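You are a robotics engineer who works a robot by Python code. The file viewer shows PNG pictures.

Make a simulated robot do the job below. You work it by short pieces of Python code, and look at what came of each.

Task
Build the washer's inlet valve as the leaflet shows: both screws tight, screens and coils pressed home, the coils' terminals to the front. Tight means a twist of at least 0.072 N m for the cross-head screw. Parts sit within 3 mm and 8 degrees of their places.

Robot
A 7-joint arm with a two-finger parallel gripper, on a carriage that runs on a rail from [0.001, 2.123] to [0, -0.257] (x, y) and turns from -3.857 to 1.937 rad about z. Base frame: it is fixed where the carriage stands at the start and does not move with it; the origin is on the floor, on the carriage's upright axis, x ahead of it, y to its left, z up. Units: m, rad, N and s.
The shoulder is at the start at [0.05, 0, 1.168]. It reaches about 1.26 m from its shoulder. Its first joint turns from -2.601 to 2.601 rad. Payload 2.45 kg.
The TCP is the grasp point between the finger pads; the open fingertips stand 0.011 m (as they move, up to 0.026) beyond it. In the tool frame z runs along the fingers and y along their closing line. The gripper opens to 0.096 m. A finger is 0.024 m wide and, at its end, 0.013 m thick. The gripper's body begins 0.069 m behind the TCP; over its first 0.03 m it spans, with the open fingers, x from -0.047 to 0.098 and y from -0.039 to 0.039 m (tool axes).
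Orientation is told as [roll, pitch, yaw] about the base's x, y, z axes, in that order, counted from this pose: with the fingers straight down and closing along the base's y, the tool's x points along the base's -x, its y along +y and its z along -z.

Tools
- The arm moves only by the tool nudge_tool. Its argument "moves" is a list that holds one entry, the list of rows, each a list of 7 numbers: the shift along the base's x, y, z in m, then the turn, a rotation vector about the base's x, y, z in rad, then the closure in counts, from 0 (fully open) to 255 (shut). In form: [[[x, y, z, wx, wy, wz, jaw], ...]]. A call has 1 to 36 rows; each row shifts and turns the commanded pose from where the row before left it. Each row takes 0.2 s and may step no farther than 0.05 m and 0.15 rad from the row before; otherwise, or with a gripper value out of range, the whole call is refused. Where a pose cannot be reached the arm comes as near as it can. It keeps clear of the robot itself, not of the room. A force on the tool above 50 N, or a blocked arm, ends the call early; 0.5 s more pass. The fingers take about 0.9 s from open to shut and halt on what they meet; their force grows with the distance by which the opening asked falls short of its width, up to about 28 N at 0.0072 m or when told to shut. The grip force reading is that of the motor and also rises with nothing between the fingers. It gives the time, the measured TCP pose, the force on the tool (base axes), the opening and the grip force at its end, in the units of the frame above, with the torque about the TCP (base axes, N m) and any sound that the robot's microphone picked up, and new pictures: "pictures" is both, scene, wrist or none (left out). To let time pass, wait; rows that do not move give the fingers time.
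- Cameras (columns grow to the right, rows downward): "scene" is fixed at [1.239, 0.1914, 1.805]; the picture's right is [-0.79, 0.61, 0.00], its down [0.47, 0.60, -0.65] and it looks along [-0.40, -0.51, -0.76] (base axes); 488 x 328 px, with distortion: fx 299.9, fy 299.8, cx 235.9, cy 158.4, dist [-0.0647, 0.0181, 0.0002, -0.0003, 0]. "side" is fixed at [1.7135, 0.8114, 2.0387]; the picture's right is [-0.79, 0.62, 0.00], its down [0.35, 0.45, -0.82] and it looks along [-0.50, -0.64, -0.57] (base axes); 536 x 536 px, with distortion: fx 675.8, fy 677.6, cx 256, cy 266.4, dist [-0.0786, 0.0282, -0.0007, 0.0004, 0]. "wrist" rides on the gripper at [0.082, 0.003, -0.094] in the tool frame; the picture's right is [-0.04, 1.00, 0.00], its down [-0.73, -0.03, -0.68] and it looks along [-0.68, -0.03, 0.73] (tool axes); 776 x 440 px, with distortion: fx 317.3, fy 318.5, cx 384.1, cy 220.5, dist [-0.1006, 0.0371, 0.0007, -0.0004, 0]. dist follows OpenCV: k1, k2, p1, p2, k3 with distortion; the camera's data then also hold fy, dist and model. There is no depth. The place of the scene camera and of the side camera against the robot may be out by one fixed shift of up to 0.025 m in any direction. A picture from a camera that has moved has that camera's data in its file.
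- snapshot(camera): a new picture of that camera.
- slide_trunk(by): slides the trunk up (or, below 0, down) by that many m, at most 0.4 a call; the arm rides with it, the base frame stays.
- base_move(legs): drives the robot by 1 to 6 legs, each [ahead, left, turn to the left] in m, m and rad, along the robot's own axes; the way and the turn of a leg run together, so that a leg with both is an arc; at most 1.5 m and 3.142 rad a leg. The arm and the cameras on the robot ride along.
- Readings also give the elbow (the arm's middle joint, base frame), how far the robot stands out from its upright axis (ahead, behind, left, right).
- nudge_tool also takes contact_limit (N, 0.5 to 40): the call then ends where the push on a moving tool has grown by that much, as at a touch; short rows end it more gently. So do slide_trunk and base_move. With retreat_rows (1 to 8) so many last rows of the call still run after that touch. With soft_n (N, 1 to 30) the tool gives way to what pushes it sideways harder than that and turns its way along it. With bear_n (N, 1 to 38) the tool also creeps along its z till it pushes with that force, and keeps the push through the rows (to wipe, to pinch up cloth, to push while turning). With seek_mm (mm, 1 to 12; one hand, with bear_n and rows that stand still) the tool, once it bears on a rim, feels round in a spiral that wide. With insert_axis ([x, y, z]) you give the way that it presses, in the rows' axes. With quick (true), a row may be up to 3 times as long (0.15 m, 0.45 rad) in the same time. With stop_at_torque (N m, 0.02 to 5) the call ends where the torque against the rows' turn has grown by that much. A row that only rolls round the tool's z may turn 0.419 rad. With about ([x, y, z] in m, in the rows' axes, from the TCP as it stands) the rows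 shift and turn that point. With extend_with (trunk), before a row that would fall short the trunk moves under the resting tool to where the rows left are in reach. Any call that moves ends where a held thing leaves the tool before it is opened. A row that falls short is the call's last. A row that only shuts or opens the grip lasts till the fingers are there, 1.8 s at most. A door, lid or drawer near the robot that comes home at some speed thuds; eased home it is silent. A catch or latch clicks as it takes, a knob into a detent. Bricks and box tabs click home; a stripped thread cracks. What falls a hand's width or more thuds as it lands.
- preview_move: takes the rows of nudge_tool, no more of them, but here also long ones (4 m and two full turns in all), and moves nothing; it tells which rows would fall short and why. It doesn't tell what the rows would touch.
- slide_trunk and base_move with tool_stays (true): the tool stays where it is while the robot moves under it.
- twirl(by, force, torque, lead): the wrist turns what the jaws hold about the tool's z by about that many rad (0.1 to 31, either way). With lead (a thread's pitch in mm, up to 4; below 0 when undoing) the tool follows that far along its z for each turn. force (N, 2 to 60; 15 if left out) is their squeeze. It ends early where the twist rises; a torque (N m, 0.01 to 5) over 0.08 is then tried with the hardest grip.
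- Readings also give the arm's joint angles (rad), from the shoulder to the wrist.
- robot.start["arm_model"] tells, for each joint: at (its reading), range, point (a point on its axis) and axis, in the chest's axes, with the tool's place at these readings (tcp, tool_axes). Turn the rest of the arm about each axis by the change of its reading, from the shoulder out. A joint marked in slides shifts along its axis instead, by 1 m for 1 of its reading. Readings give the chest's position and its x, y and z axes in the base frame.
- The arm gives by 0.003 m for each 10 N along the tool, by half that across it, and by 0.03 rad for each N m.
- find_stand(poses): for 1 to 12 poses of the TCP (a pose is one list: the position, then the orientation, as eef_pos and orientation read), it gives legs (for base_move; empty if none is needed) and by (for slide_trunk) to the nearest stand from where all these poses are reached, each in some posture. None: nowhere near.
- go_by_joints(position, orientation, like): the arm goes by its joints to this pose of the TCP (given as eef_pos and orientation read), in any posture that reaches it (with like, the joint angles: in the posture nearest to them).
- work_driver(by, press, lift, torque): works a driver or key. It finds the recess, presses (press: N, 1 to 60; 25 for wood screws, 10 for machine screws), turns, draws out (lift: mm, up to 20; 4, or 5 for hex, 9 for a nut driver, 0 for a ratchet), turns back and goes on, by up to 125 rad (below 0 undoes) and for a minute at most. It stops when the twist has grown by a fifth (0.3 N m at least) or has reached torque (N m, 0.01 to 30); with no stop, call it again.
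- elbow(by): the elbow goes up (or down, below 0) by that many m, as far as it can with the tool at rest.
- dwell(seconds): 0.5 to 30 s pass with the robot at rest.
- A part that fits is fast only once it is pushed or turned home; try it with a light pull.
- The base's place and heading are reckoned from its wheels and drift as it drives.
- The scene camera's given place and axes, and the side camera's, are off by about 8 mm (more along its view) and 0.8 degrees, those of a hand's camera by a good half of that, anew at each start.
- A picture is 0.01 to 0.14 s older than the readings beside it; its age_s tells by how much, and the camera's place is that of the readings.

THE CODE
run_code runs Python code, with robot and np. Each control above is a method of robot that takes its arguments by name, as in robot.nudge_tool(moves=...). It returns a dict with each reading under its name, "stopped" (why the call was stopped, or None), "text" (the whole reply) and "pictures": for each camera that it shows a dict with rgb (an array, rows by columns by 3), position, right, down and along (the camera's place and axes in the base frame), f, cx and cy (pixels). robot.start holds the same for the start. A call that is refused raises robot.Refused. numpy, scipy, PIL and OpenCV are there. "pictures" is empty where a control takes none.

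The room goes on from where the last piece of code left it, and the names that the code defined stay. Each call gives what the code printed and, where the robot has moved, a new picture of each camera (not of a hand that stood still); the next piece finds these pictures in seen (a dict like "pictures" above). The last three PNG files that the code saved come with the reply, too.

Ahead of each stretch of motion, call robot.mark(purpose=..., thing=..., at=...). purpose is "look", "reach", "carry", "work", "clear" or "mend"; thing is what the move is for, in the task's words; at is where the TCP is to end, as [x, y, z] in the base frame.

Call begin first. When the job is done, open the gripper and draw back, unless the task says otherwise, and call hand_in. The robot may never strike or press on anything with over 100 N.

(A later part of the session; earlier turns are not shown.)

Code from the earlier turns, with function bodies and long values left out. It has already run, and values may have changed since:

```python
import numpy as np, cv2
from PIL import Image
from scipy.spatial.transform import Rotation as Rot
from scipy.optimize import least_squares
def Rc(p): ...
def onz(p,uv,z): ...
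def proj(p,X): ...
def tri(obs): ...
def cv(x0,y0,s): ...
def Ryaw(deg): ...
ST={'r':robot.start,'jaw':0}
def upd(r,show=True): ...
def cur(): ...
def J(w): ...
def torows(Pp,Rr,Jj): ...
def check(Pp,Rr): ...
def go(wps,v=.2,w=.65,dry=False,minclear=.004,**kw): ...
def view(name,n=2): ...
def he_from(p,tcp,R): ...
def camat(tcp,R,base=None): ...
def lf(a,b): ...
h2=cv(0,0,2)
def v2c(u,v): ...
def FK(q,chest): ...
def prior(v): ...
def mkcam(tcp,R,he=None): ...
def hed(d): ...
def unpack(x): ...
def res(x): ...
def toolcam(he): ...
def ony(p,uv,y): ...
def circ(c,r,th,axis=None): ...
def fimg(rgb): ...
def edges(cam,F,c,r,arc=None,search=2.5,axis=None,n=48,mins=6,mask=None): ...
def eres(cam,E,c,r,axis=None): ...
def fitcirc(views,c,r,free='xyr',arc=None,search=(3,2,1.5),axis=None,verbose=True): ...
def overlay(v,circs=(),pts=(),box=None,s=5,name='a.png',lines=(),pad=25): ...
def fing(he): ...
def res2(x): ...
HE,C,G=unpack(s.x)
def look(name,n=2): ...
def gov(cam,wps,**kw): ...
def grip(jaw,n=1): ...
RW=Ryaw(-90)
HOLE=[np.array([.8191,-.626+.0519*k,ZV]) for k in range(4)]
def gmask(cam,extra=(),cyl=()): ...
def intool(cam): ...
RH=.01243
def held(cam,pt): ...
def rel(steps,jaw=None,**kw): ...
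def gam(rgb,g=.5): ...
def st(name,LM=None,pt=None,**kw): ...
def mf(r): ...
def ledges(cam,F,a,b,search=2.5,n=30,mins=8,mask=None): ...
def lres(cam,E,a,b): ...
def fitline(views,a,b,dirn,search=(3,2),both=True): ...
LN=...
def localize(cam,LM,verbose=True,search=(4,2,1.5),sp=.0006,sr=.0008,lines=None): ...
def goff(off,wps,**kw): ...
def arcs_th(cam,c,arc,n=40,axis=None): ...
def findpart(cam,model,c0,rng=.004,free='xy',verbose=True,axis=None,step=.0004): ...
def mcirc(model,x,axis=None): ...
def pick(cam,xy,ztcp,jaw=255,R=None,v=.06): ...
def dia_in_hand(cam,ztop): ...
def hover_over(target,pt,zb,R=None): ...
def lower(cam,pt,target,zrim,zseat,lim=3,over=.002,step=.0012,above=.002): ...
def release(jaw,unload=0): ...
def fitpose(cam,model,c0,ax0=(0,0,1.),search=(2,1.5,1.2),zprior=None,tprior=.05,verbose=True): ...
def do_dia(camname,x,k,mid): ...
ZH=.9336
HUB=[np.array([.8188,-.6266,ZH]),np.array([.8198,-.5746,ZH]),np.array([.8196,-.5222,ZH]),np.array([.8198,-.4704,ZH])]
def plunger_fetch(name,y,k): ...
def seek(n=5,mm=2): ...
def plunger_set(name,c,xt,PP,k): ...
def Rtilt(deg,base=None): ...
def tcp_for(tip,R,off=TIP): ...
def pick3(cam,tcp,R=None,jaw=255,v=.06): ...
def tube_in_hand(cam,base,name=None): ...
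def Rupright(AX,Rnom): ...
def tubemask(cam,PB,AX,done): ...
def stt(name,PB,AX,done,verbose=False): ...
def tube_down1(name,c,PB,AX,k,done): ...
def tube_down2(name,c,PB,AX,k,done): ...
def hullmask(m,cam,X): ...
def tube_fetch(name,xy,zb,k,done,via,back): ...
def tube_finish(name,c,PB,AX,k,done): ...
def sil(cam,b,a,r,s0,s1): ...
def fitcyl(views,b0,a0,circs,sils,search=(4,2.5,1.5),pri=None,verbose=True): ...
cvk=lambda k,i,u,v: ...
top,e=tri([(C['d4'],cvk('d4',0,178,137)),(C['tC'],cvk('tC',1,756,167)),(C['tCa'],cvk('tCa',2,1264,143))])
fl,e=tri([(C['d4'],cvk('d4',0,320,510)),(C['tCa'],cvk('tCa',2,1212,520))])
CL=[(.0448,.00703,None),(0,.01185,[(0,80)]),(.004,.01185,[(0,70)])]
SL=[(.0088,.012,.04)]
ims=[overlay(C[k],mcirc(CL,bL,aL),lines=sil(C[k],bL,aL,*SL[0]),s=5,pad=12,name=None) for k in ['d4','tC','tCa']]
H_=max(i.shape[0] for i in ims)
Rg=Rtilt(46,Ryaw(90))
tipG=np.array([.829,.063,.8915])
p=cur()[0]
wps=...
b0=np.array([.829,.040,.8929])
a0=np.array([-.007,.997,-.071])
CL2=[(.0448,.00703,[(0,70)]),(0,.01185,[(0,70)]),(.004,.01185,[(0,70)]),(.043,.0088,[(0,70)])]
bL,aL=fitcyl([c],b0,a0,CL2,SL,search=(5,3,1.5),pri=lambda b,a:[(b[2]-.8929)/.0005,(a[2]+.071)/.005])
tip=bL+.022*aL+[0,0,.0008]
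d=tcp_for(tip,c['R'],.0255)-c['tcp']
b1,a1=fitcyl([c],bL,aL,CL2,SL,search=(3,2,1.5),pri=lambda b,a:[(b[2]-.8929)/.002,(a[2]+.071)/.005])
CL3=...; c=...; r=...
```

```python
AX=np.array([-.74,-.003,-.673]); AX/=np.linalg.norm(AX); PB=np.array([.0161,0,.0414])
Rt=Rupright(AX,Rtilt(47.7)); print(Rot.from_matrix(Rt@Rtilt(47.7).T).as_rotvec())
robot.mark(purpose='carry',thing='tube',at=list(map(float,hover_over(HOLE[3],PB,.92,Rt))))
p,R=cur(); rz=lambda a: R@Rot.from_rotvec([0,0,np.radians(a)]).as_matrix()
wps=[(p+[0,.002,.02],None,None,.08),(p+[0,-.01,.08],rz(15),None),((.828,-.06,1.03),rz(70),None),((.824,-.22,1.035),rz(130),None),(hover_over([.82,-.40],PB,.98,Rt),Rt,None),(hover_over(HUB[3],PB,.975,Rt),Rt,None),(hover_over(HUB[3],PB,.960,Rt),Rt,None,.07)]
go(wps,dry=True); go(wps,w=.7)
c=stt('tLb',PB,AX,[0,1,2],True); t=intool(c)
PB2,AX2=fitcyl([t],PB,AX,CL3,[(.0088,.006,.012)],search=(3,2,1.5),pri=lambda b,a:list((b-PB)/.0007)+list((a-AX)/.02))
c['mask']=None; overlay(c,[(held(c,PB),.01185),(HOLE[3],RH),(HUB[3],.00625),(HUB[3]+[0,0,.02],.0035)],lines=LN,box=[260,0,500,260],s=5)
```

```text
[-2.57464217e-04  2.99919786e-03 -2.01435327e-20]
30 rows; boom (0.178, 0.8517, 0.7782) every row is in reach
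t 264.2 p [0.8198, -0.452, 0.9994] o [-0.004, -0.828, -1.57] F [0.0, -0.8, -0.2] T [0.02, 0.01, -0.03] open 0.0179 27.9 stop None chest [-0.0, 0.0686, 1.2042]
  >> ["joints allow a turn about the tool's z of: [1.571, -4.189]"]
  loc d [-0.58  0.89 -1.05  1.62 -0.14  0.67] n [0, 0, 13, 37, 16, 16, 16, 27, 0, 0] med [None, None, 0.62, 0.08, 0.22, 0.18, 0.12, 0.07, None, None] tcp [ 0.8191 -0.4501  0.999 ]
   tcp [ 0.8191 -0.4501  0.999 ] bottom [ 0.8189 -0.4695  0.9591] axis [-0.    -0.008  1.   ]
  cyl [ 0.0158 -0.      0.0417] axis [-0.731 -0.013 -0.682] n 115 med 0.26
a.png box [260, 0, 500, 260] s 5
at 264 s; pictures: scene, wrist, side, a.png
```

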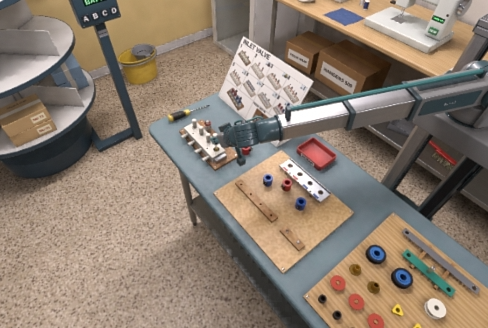

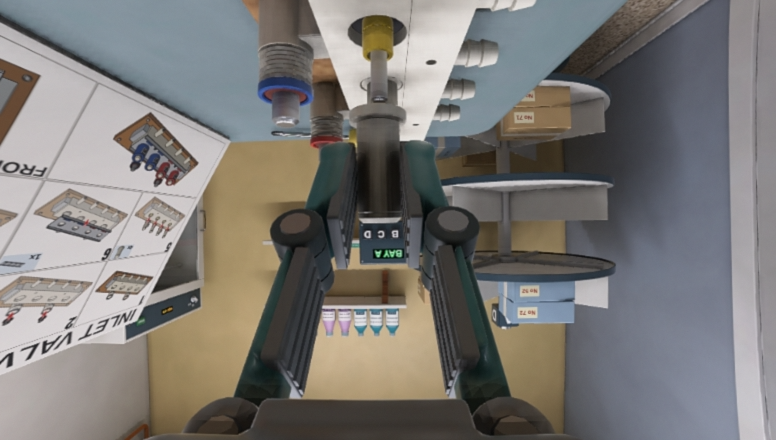

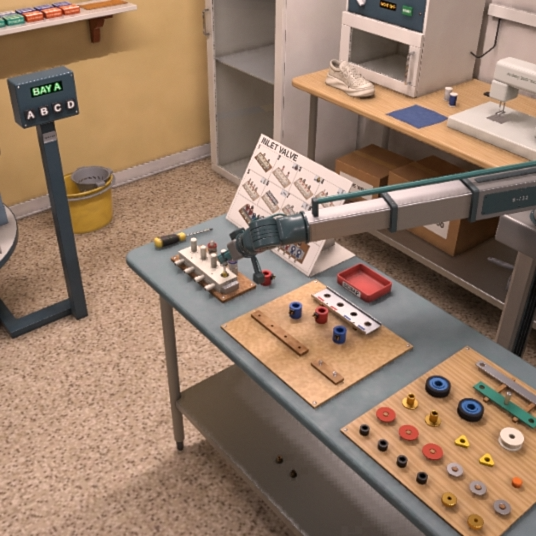

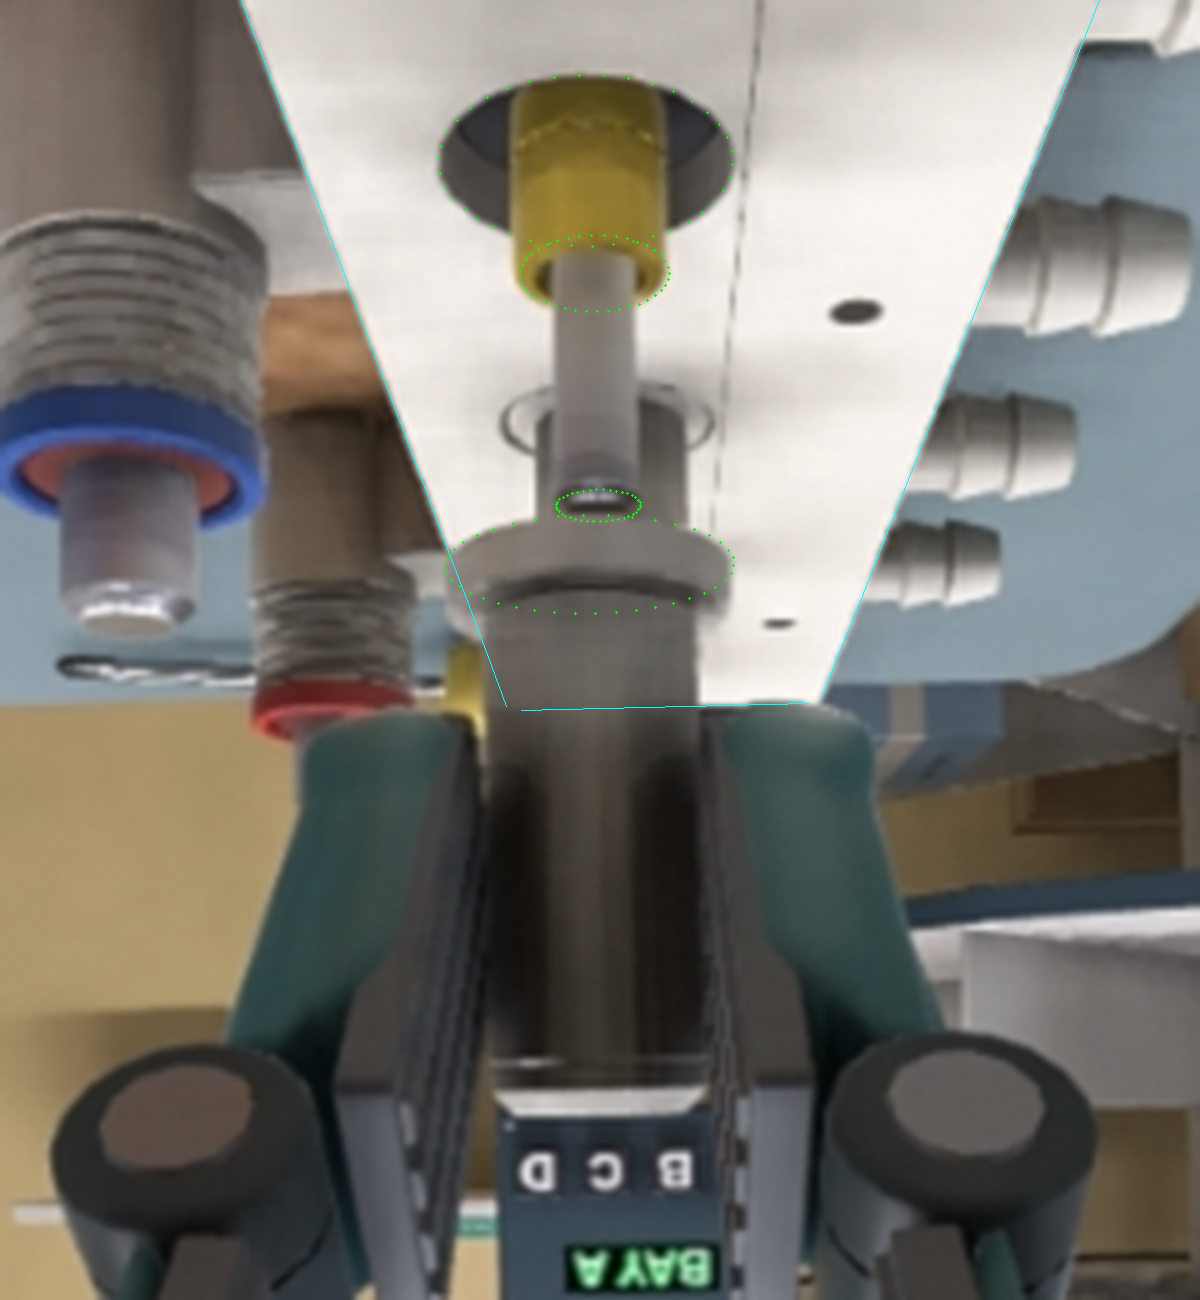

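```python
PB=np.array([.0159,0,.0416]); HUB[3]=np.array([.8195,-.4703,ZH])
c=tube_down1('tLc',C['tLb'],PB,AX,3,[0,1,2])
c=tube_down2('tLd',c,PB,AX,3,[0,1,2])
c=tube_finish('tLe',c,PB,AX,3,[0,1,2])
```

```text
t 265.9 p [0.8205, -0.4512, 0.9772] o [-0.004, -0.828, -1.57] F [-0.6, 0.0, -0.5] T [0.02, -0.01, 0.06] open 0.0179 27.7 stop None chest [-0.0, 0.0685, 1.2042]
  >> ["joints allow a turn about the tool's z of: [1.571, -4.189]"]
   tcp [ 0.8199 -0.4507  0.9771] bottom [ 0.8198 -0.4703  0.9372] axis [-0.001 -0.011  1.   ]
   off [ 0.0005 -0.      0.0084]
t 267.0 p [0.8192, -0.4511, 0.9761] o [-0.004, -0.828, -1.57] F [0.0, -1.2, 1.5] T [-0.01, -0.04, 0.01] open 0.0179 27.8 stop stopped in row 3: the force on the tool changed by as much as was asked; the commanded pose now lies on the row's line, as far along as the tool got chest [-0.0002, 0.0686, 1.2041]
  >> ["joints allow a turn about the tool's z of: [1.571, -4.189]", "stopped in row 3: the force on the tool changed by as much as was asked; the commanded pose now lies on the row's line, as far along as the tool got"]
   tcp [ 0.8191 -0.4501  0.9751] bottom [ 0.819  -0.4698  0.9352] axis [-0.001 -0.01   1.   ]
   off [-0.0003  0.0005  0.0064]
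a.png box [322, 49, 432, 147] s 7
caught at [ 0.819  -0.4698  0.9352] slide [ 0.0008 -0.0008]
t 268.6 p [0.8205, -0.4521, 0.9754] o [-0.005, -0.829, -1.57] F [-0.2, -0.4, 2.9] T [-0.05, 0.0, -0.02] open 0.0179 28.1 stop stopped in row 5: the force on the tool changed by as much as was asked; the commanded pose now lies on the row's line, as far along as the tool got chest [-0.0003, 0.0687, 1.204]
  >> ["joints allow a turn about the tool's z of: [1.571, -4.189]", "stopped in row 5: the force on the tool changed by as much as was asked; the commanded pose now lies on the row's line, as far along as the tool got"]
   tcp [ 0.8195 -0.4509  0.9749] bottom [ 0.8193 -0.4706  0.9349] axis [ 0.    -0.009  1.   ]
caught at [ 0.8193 -0.4706  0.9349] slide [0.0004 0.0007]
t 270.2 p [0.821, -0.4521, 0.9754] o [-0.009, -0.826, -1.569] F [-1.8, 0.2, 1.9] T [-0.04, 0.06, -0.04] open 0.0179 28.2 stop stopped in row 5: the force on the tool changed by as much as was asked; the commanded pose now lies on the row's line, as far along as the tool got chest [-0.0004, 0.0687, 1.204]
  >> ["joints allow a turn about the tool's z of: [1.571, -4.363]", "stopped in row 5: the force on the tool changed by as much as was asked; the commanded pose now lies on the row's line, as far along as the tool got"]
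   tcp [ 0.8201 -0.4507  0.9749] bottom [ 0.8198 -0.4704  0.9349] axis [ 0.002 -0.009  1.   ]
a.png box [320, 49, 431, 147] s 7
at 270 s; pictures: scene, wrist, side, a.png
```

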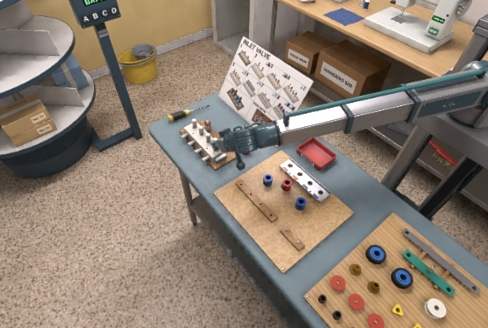

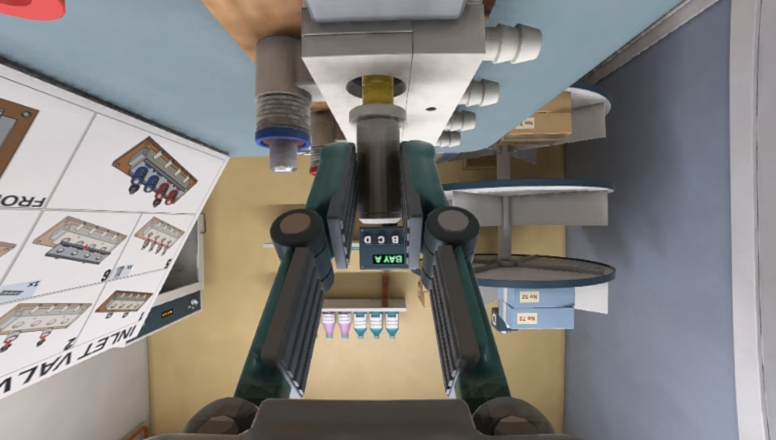

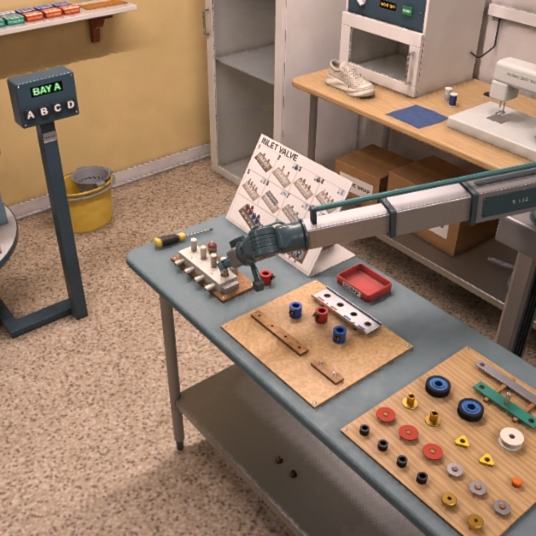

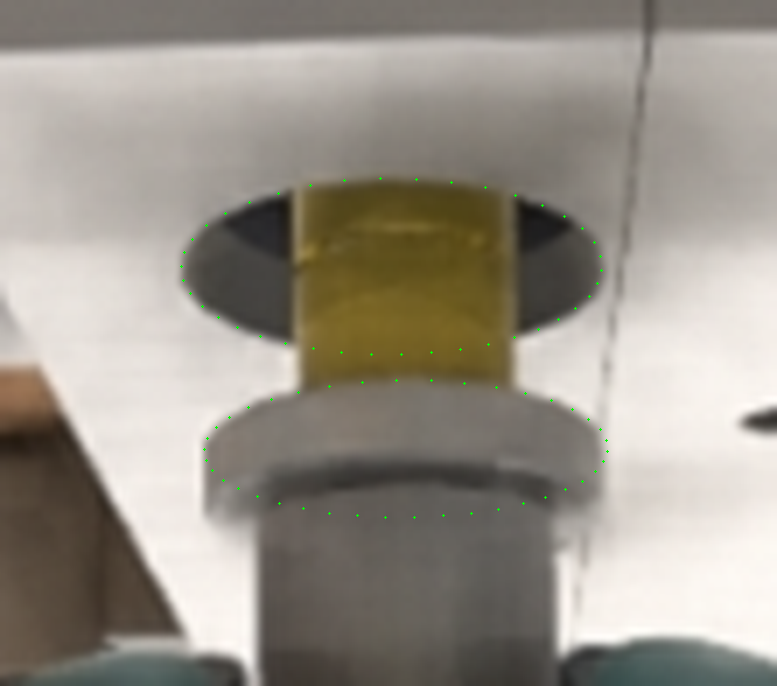

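```python
r=upd(robot.nudge_tool(moves=[[[0,0,0,0,0,0,255]]*3],bear_n=5,seek_mm=2,insert_axis=[0,0,-1]))
c=stt('tLf',PB,AX,[0,1,2]); t=intool(c)
PB2,AX2=fitcyl([t],PB,AX,CL3,[(.0088,.006,.012)],search=(3,2,1.5),pri=lambda b,a:list((b-PB)/.0007)+list((a-AX)/.02))
c['mask']=None; overlay(c,[(held(c,PB),.01185),(HOLE[3],RH)],s=7,pad=25)
```

```text
t 274.1 p [0.8205, -0.4514, 0.9644] o [0.021, -0.836, -1.591] F [1.0, -0.4, 2.4] T [-0.05, -0.08, 0.0] open 0.0179 27.8 stop stopped in row 3: it sank and bears again, or is held from two sides; the commanded pose is now the measured one chest [-0.0002, 0.0686, 1.2041]
  >> ['mean force: [-0.68, 0.18, 3.11]', "joints allow a turn about the tool's z of: [1.571, -4.363]", 'the tool went since the first touch: [0.0, 0.0011, -0.0101]', 'stopped in row 3: it sank and bears again, or is held from two sides; the commanded pose is now the measured one']
   tcp [ 0.82   -0.4499  0.9648] bottom [ 0.8205 -0.4701  0.925 ] axis [-0.016  0.002  1.   ]
  cyl [0.0163 0.     0.0411] axis [-0.75  -0.018 -0.662] n 117 med 0.23
a.png box [319, 75, 431, 147] s 7
at 274 s; pictures: scene, wrist, side, a.png
```

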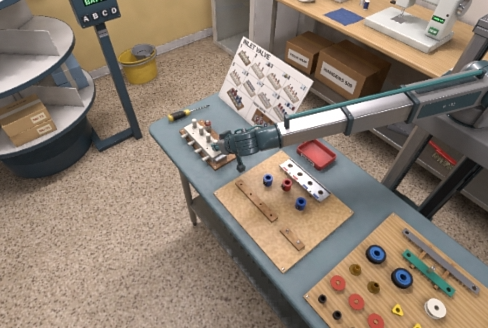

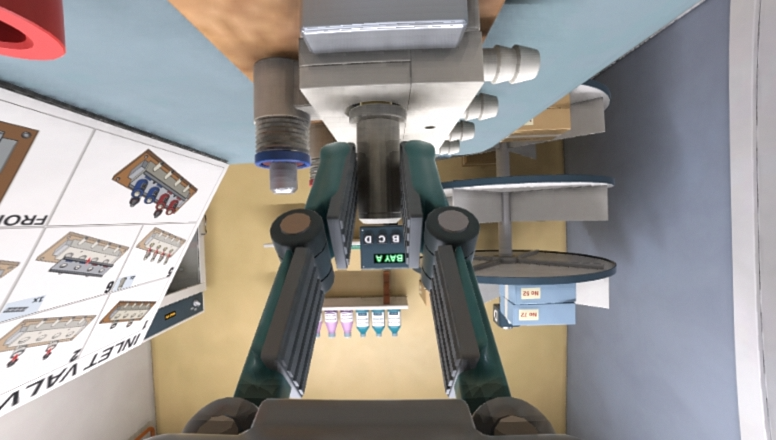

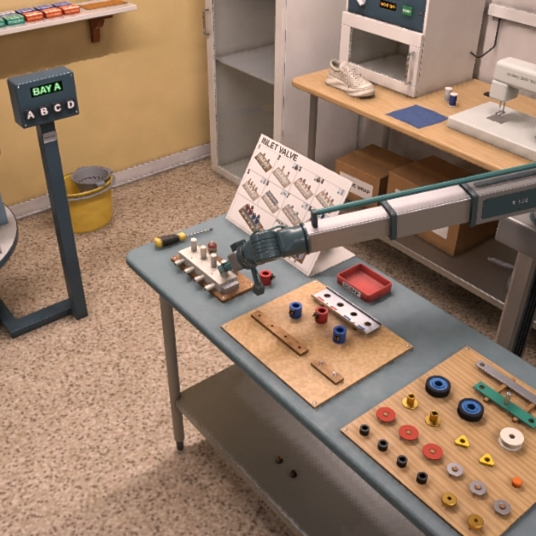

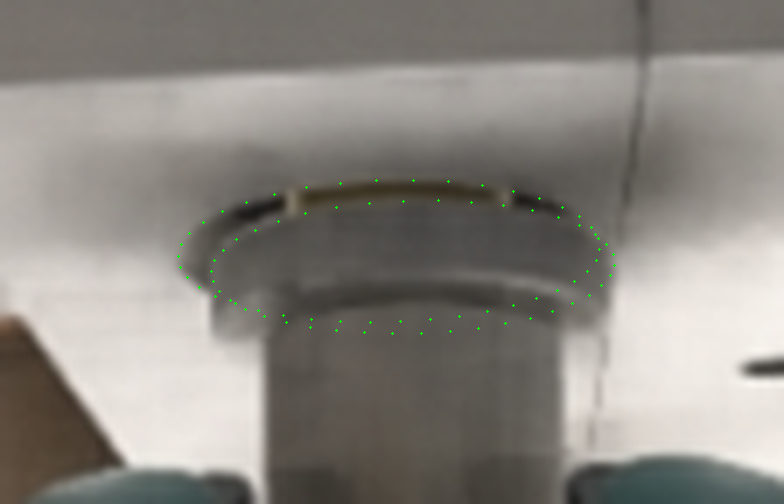

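```python
rows=[[-.00035,0,-.0005,0,.005,0,255]]*3+[[0,0,-.0015,0,0,0,255]]*4
r=upd(robot.nudge_tool(moves=[rows],contact_limit=6))
c=stt('tLg',PB,AX,[0,1,2]); c['mask']=None; overlay(c,[(held(c,PB),.01185),(HOLE[3],RH)],s=7,pad=25)
```

```text
t 275.7 p [0.8196, -0.4505, 0.959] o [0.0, -0.843, -1.572] F [0.6, -0.3, 4.9] T [-0.12, -0.02, -0.02] open 0.0179 27.4 stop None chest [-0.0003, 0.0688, 1.2043]
  >> ["joints allow a turn about the tool's z of: [1.571, -4.363]"]
   tcp [ 0.8193 -0.4505  0.9596] bottom [ 0.8192 -0.471   0.9201] axis [-0.003  0.011  1.   ]
a.png box [322, 78, 432, 155] s 7
at 276 s; pictures: scene, wrist, side, a.png
```

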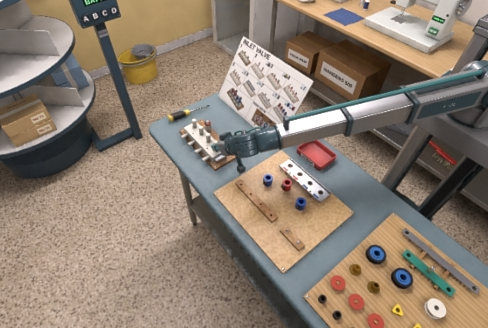

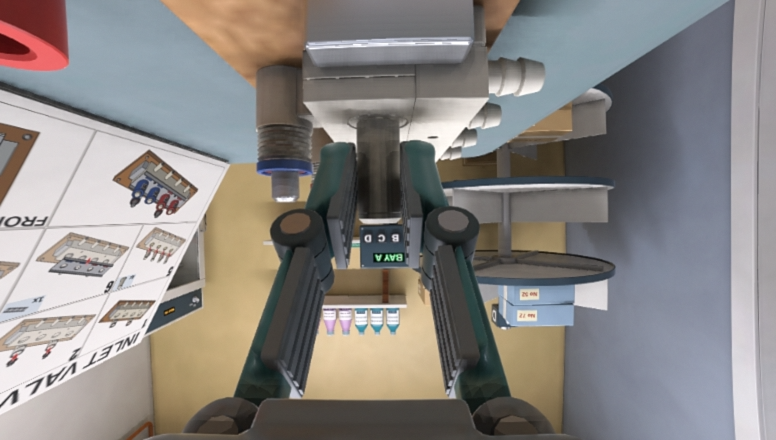

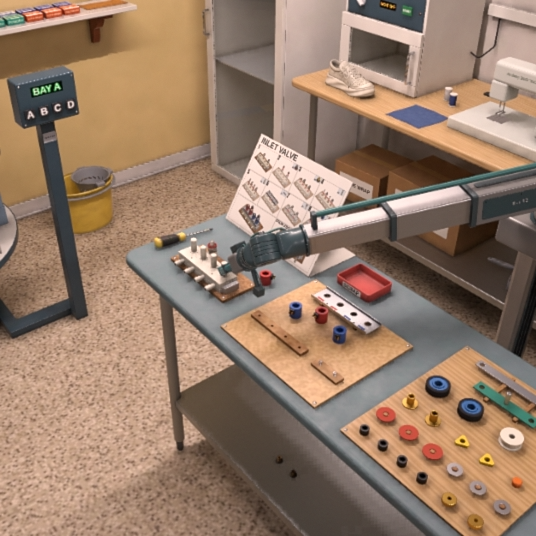

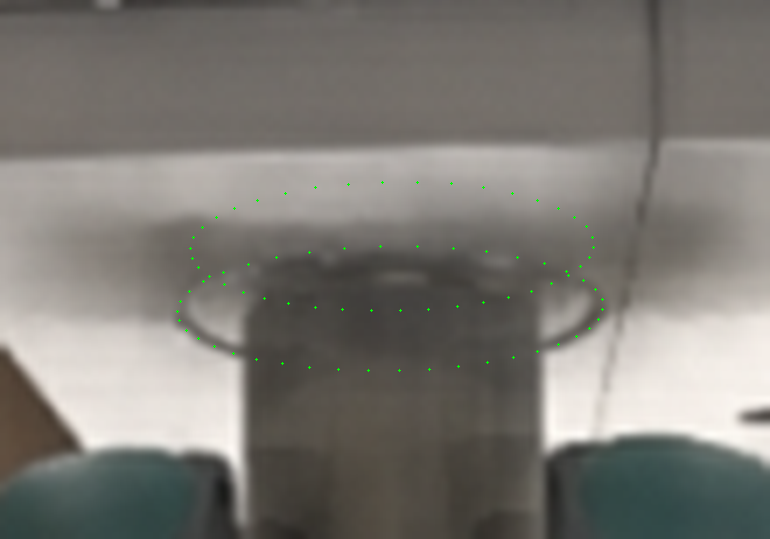

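```python
overlay(C['v5'],[],box=[0,70,230,340],s=4,name='a.png'); overlay(C['d4'],[],box=[0,280,200,400],s=6,name='b.png'); overlay(C['d3'],[],box=[280,210,400,385],s=6,name='c.png')
for k in ['v0','v4','v5','g1a','g2','d3']: C[k]['mask']=None
BH=[]
for i,vs in enumerate([['v0','v4','v5'],['v0','v4','v5'],['v0','v4','v5'],['v5','g2']]):
    BH.append(fitcirc([C[k] for k in vs],[.6332,-.2452+.0519*i,.897],.0095,free='xyzr',search=(2.5,1.5)))
```

```text
a.png box [0, 70, 230, 340] s 4
b.png box [0, 280, 200, 400] s 6
c.png box [280, 210, 400, 385] s 6
  circle [ 0.6329 -0.2454  0.897 ] d=18.73mm n 144 med 0.20
  circle [ 0.6331 -0.1937  0.897 ] d=18.93mm n 144 med 0.20
  circle [ 0.6335 -0.1418  0.8972] d=18.91mm n 144 med 0.21
  circle [-0.3429 -0.456   0.182 ] d=109.65mm n 34 med 0.20
at 276 s; pictures: a.png, b.png, c.png
```

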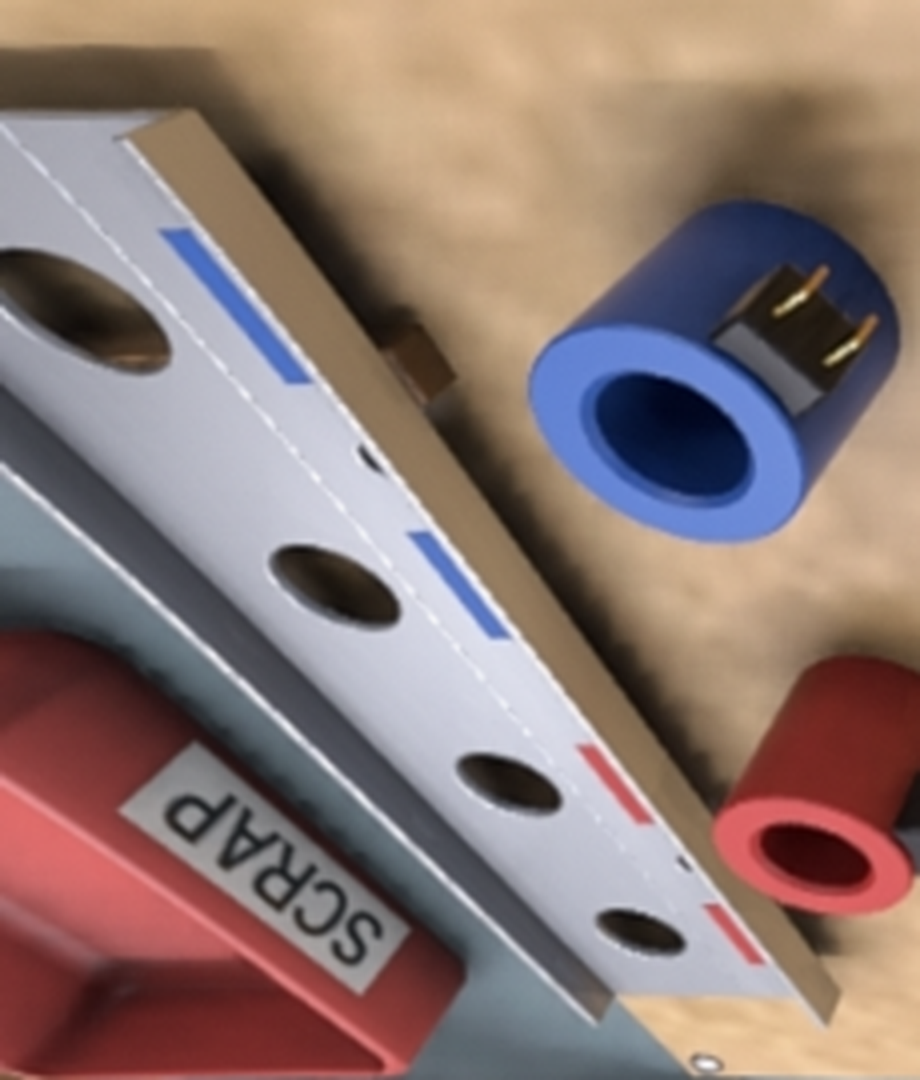

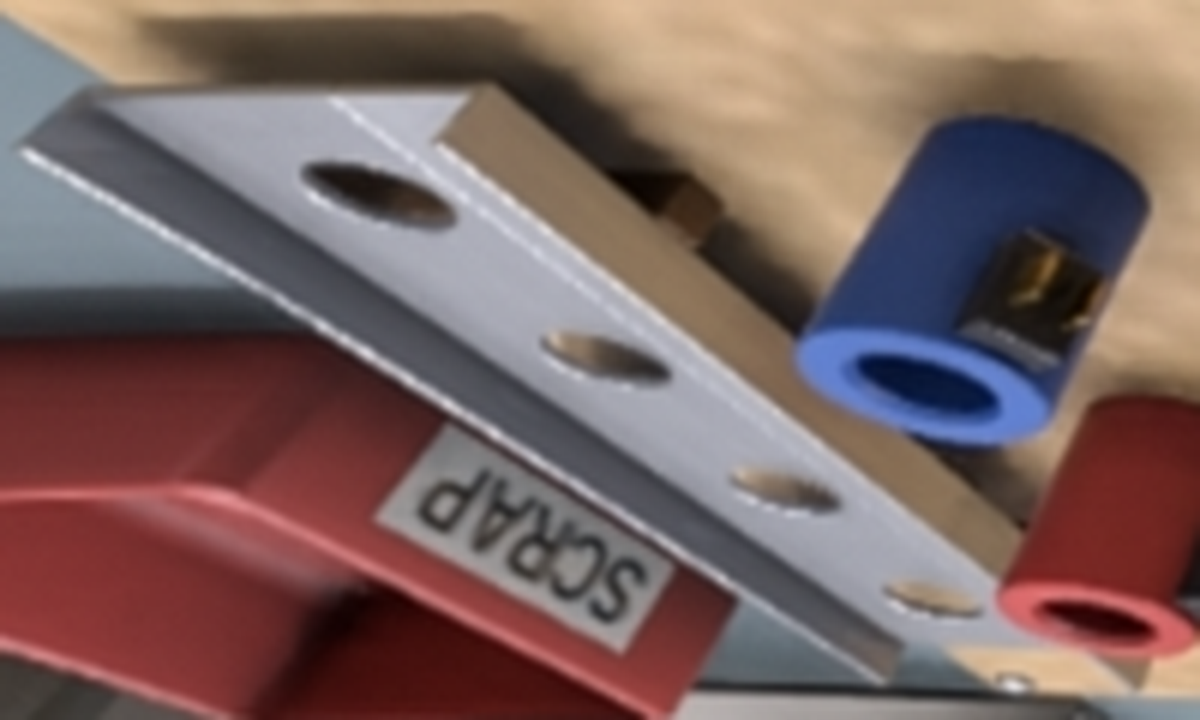

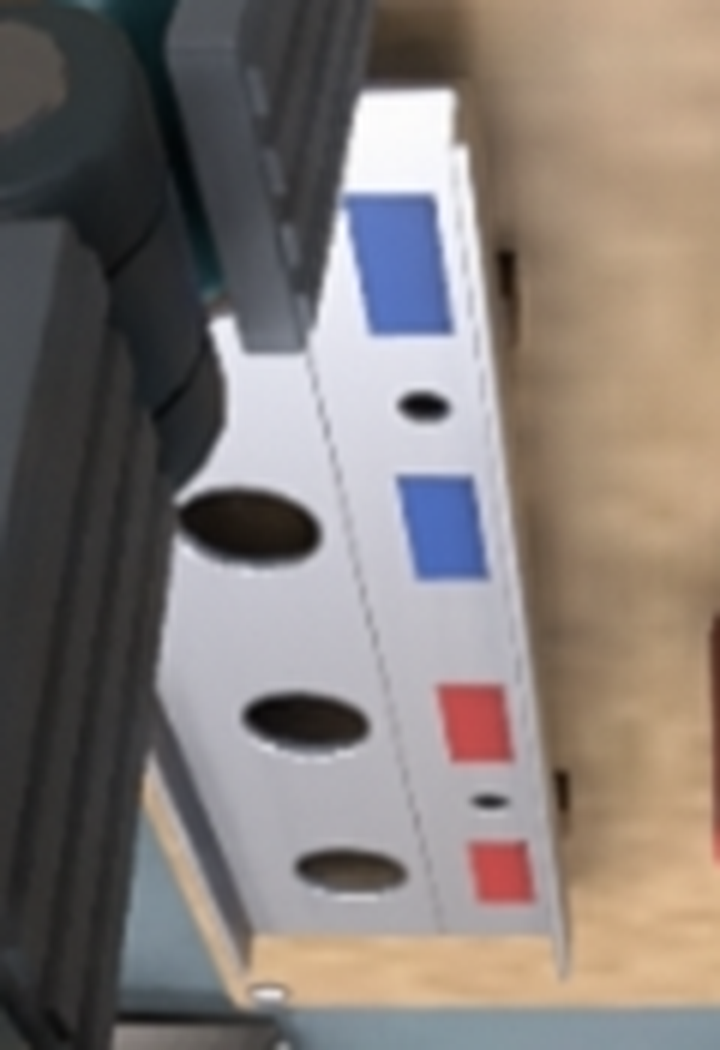

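```python
A=cv(0,70,4); B=cv(0,280,6); Cc=cv(280,210,6)
for nm,obs in dict(frontTopNear=[('v5',A(126,141)),('d4',B(444,146)),('d3',Cc(467,146))],frontBotNear=[('v5',A(192,109)),('d4',B(493,82))],frontTopFar=[('v5',A(826,1027)),('d3',Cc(566,980)),('v4',h2(463,447))],rearTopFar=[('v5',A(596,1023)),('d3',Cc(245,975)),('v4',h2(331,444)),('d4',B(886,683))]).items():
    X,e=tri([(C[k],uv) for k,uv in obs]); print(nm,X.round(4),[x.tolist() for x in e])
print('rearTopNear',onz(C['d4'],B(20,151),.906).round(4))
for nm,g,vs in [('redB',G['redB'],['v4','v5','d3','g2']),('blueB',G['blueB'],['v5','g1a','g2']),('blueA',[.752,-.246,.9203],['p1','v0']),('redA',[.7135,-.4173,.9132],['v3','d1','p1'])]:
    for k in vs: C[k]['mask']=None
    print(nm); G[nm+'c']=fitcirc([C[k] for k in vs],g,.0158,free='xyzr',arc=[(180,110)],search=(4,2.5,1.5)); fitcirc([C[k] for k in vs],G[nm+'c'][0],.0095,free='xyzr',search=(3,2,1.5))
overlay(C['d1'],[],box=[470,160,580,270],s=7,name='a.png'); overlay(C['v3'],[],box=[260,65,355,160],s=8,name='b.png'); overlay(C['p1'],[],box=[70,0,240,100],s=6,name='c.png')
```

```text
frontTopNear [ 0.668  -0.0637  0.9037] [[0.3, -1.1], [0.2, 0.4], [-0.5, 0.3]]
frontBotNear [ 0.6659 -0.0643  0.8927] [[0.1, 0.0], [-0.0, 0.0]]
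frontTopFar [ 0.6673 -0.2763  0.9024] [[1.6, 0.2], [-0.1, 0.0], [-1.6, -0.5]]
rearTopFar [ 0.6099 -0.2727  0.9033] [[0.1, -0.5], [-0.1, 0.4], [-0.2, 0.0], [0.3, -0.0]]
rearTopNear [ 0.6155 -0.0594  0.906 ]
redB
  circle [ 0.71   -0.1858  0.9203] d=33.59mm n 113 med 0.40
  circle [ 0.7101 -0.1857  0.9196] d=18.81mm n 188 med 0.29
blueB
  circle [ 0.7273 -0.0992  0.9195] d=34.23mm n 63 med 0.15
  circle [ 0.7273 -0.0992  0.9188] d=18.99mm n 107 med 0.24
blueA
  circle [ 0.7524 -0.2443  0.9205] d=35.04mm n 33 med 0.10
  circle [ 0.7514 -0.244   0.9205] d=18.36mm n 74 med 0.16
redA
  circle [ 0.7136 -0.418   0.9123] d=33.16mm n 86 med 0.26
  circle [ 0.7135 -0.4179  0.9115] d=18.77mm n 134 med 0.26
a.png box [470, 160, 580, 270] s 7
b.png box [260, 65, 355, 160] s 8
c.png box [70, 0, 240, 100] s 6
at 276 s; pictures: a.png, b.png, c.png
```

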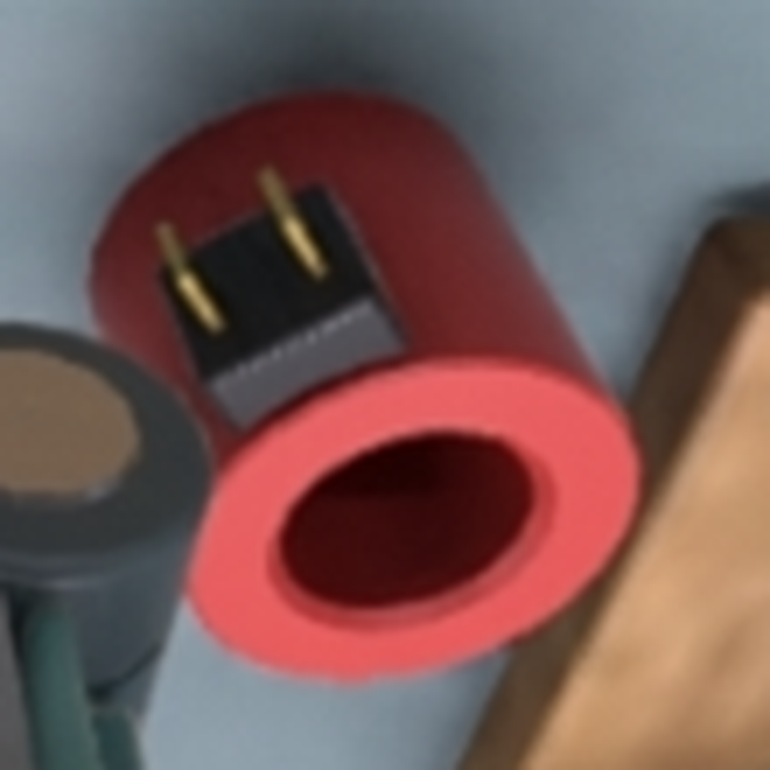

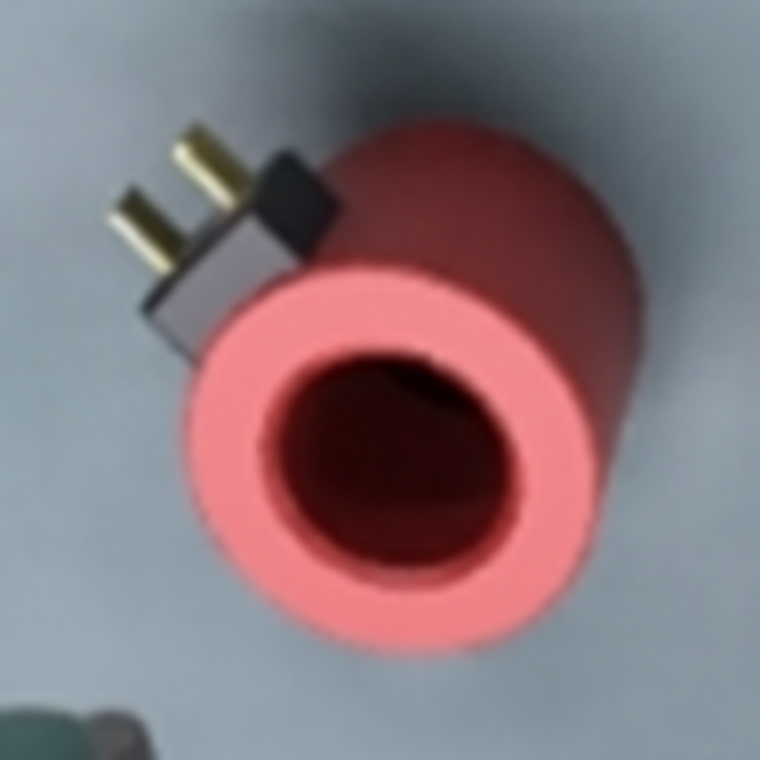

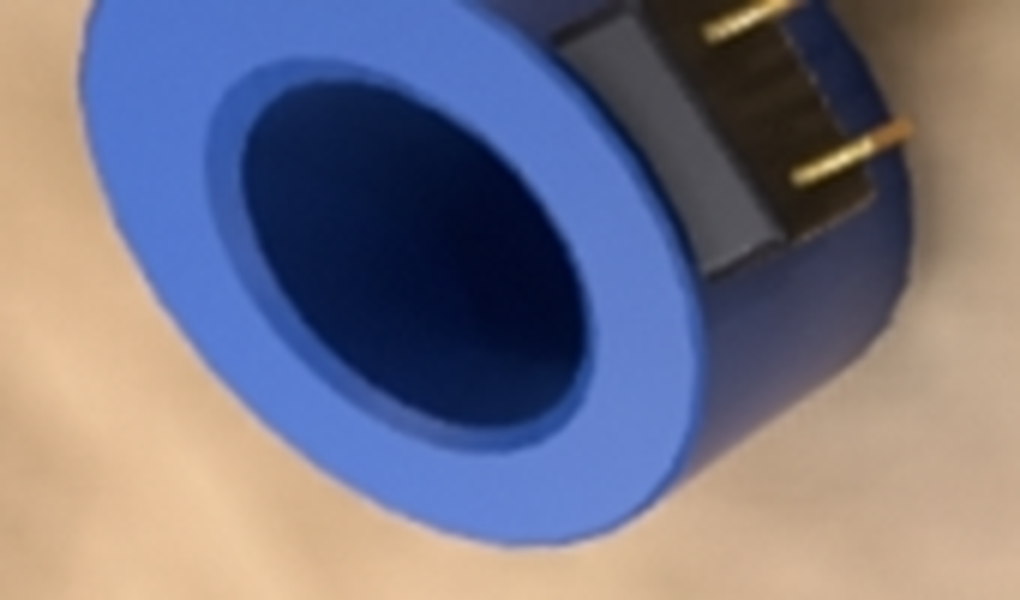

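```python
robot.mark(purpose='clear',thing='tube',at=[.819,-.43,1.0])
release(175,.002)
robot.mark(purpose='reach',thing='bracket',at=[.639,-.160,.917])
p,R=cur()
wps=[(p+[0,.022,.03],None,None,.1),((.76,-.33,1.02),Rtilt(25),110),((.639,-.160,.99),RW,69),((.639,-.160,.955),RW,None,.1)]
go(wps)
c=look('b0'); gmask(c); Image.fromarray(c['rgb']).resize((1552,880),Image.LANCZOS).save('a.png')
```

```text
t 276.8 p [0.8203, -0.4506, 0.9591] o [-0.003, -0.835, -1.573] F [0.9, 0.2, -0.2] T [-0.01, -0.03, 0.01] open 0.0299 0.1 stop None chest [-0.0, 0.0686, 1.2041]
  >> ["joints allow a turn about the tool's z of: [1.571, -4.363]"]
t 280.3 p [0.6415, -0.1595, 0.9544] o [0.001, -0.004, -1.569] F [0.5, -0.1, 0.0] T [0.0, 0.0, -0.01] open 0.0697 0.1 stop None chest [-0.0, 0.0685, 1.2042]
  >> ["joints allow a turn about the tool's z of: [1.745, -4.189]"]
at 280 s; pictures: scene, wrist, side, a.png
```

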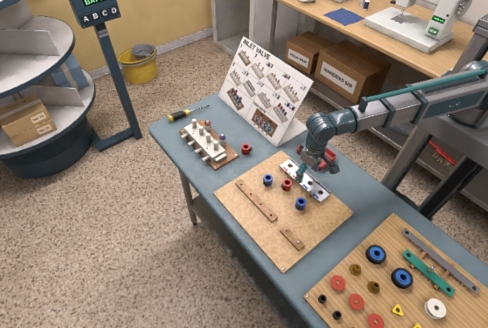

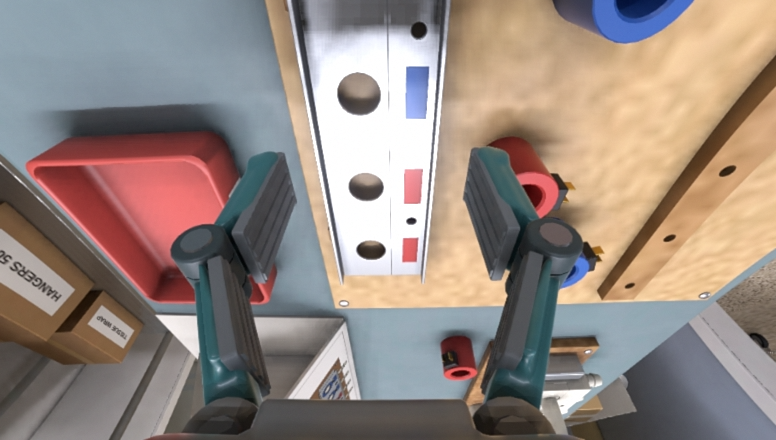

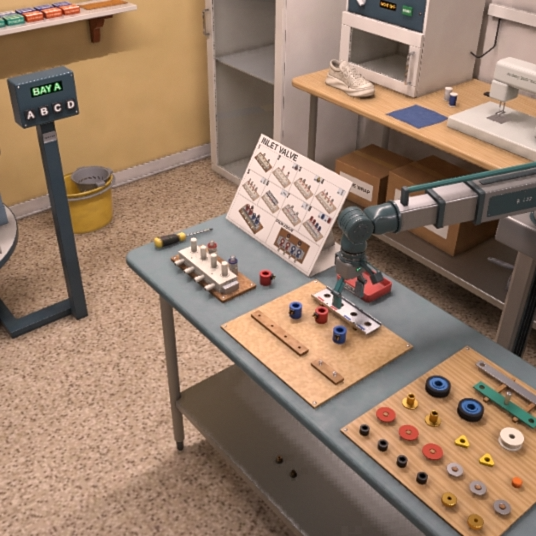

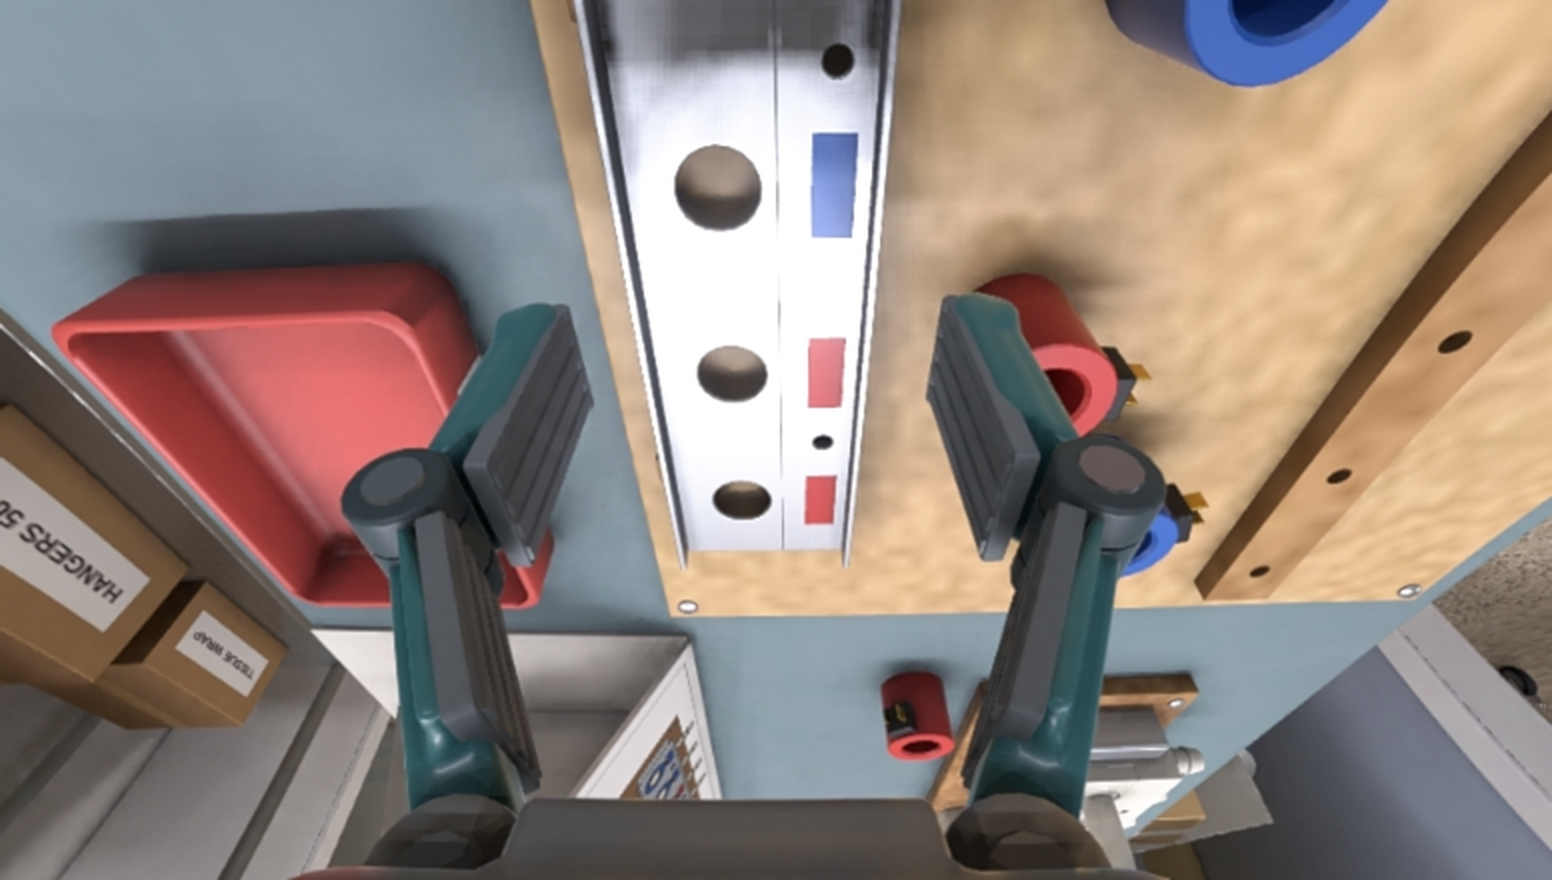

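```python
MB=[(np.array([0,.0519*k,0]),.0094) for k in range(4)]+[(np.array([.0261,.02595,0]),.003),(np.array([.0261,.12975,0]),.003)]
def fitrigid(cam,model,o0,Rb0,sp=(.003,.003,.001),sr=(.005,.005,.02),search=(4,2.5,1.5),verbose=True):
    x=np.zeros(6); o0=np.array(o0,float)
    P=lambda x:(o0+x[:3],Rot.from_rotvec(x[3:]).as_matrix()@Rb0)
    for s_ in search:
        o,Rb=P(x); Es=[]
        for c_,r_ in model:
            cc=o+Rb@c_; q=(cc-cam['position'])@Rc(cam)
            Es.append(edges(cam,cam['F'],cc,r_,None,min(s_,max(1.5,.7*r_*317/np.linalg.norm(q))),Rb[:,2],n=48 if r_>.004 else 20,mask=cam.get('mask')) if q[2]>.03 and np.hypot(q[0],q[1])<1.6*q[2] else np.zeros((0,5)))
        def f(x): o,Rb=P(x); return np.concatenate([eres(cam,E,o+Rb@m[0],m[1],Rb[:,2])/.35 for E,m in zip(Es,model)]+[x[:3]/np.array(sp),x[3:]/np.array(sr)])
        s=least_squares(f,x,x_scale=[.001]*3+[.01]*3,loss='soft_l1' if s_>3 else 'cauchy',f_scale=1.5); x=s.x
    o,Rb=P(x)
    if verbose: print('  rigid',o.round(4),'drot',x[3:].round(4),'n',[len(E) for E in Es],'med',[round(float(np.median(eres(cam,E,o+Rb@m[0],m[1],Rb[:,2]))),2) if len(E) else None for E,m in zip(Es,model)])
    return o,Rb
c=C['b0']; ob,Rb=fitrigid(c,MB,[.633,-.2454,.897],np.eye(3))
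for m in MB:
    if m[0][1]<.14: fitcirc([c],ob+Rb@m[0],m[1],search=(1.5,1))
e1=fitline([c],ob+[-.0235,-.02,.007],ob+[-.0235,.12,.007],[1,0,0]); e2=fitline([c],ob+[.0345,-.02,.007],ob+[.0345,.12,.007],[1,0,0])
print('tray',onz(c,h2(412,330),.906).round(3), 'ends',[onz(c,h2(*uv),.904).round(4) for uv in [(683,567),(848,567)]])
overlay(c,[(ob+Rb@m[0],m[1]) for m in MB if m[0][1]<.14],lines=[e1,e2],box=[270,0,470,300],s=4)
```

```text
rigid [ 0.6323 -0.2453  0.8963] drot [ 0.0084 -0.0021 -0.0006] n [48, 48, 37, 0, 20, 20] med [0.26, 0.49, 0.54, None, -0.12, 0.37]
  circle [ 0.6323 -0.2453  0.8963] d=19.17mm n 48 med 0.05
  circle [ 0.6325 -0.1931  0.8967] d=19.31mm n 48 med 0.06
  circle [ 0.6327 -0.1413  0.8972] d=19.53mm n 48 med 0.08
  circle [ 0.6583 -0.2193  0.8966] d=5.87mm n 48 med 0.06
  circle [ 0.6584 -0.1157  0.8975] d=6.32mm n 48 med 0.04
  line [ 0.6092 -0.2653  0.9033] [ 0.6097 -0.1253  0.9033] n 16 med 0.12
  line [ 0.6671 -0.2653  0.9033] [ 0.6673 -0.1253  0.9033] n 30 med 0.04
tray [ 0.554 -0.17   0.906] ends [array([ 0.6103, -0.2713,  0.904 ]), array([ 0.6686, -0.2727,  0.904 ])]
a.png box [270, 0, 470, 300] s 4
at 280 s; pictures: a.png
```

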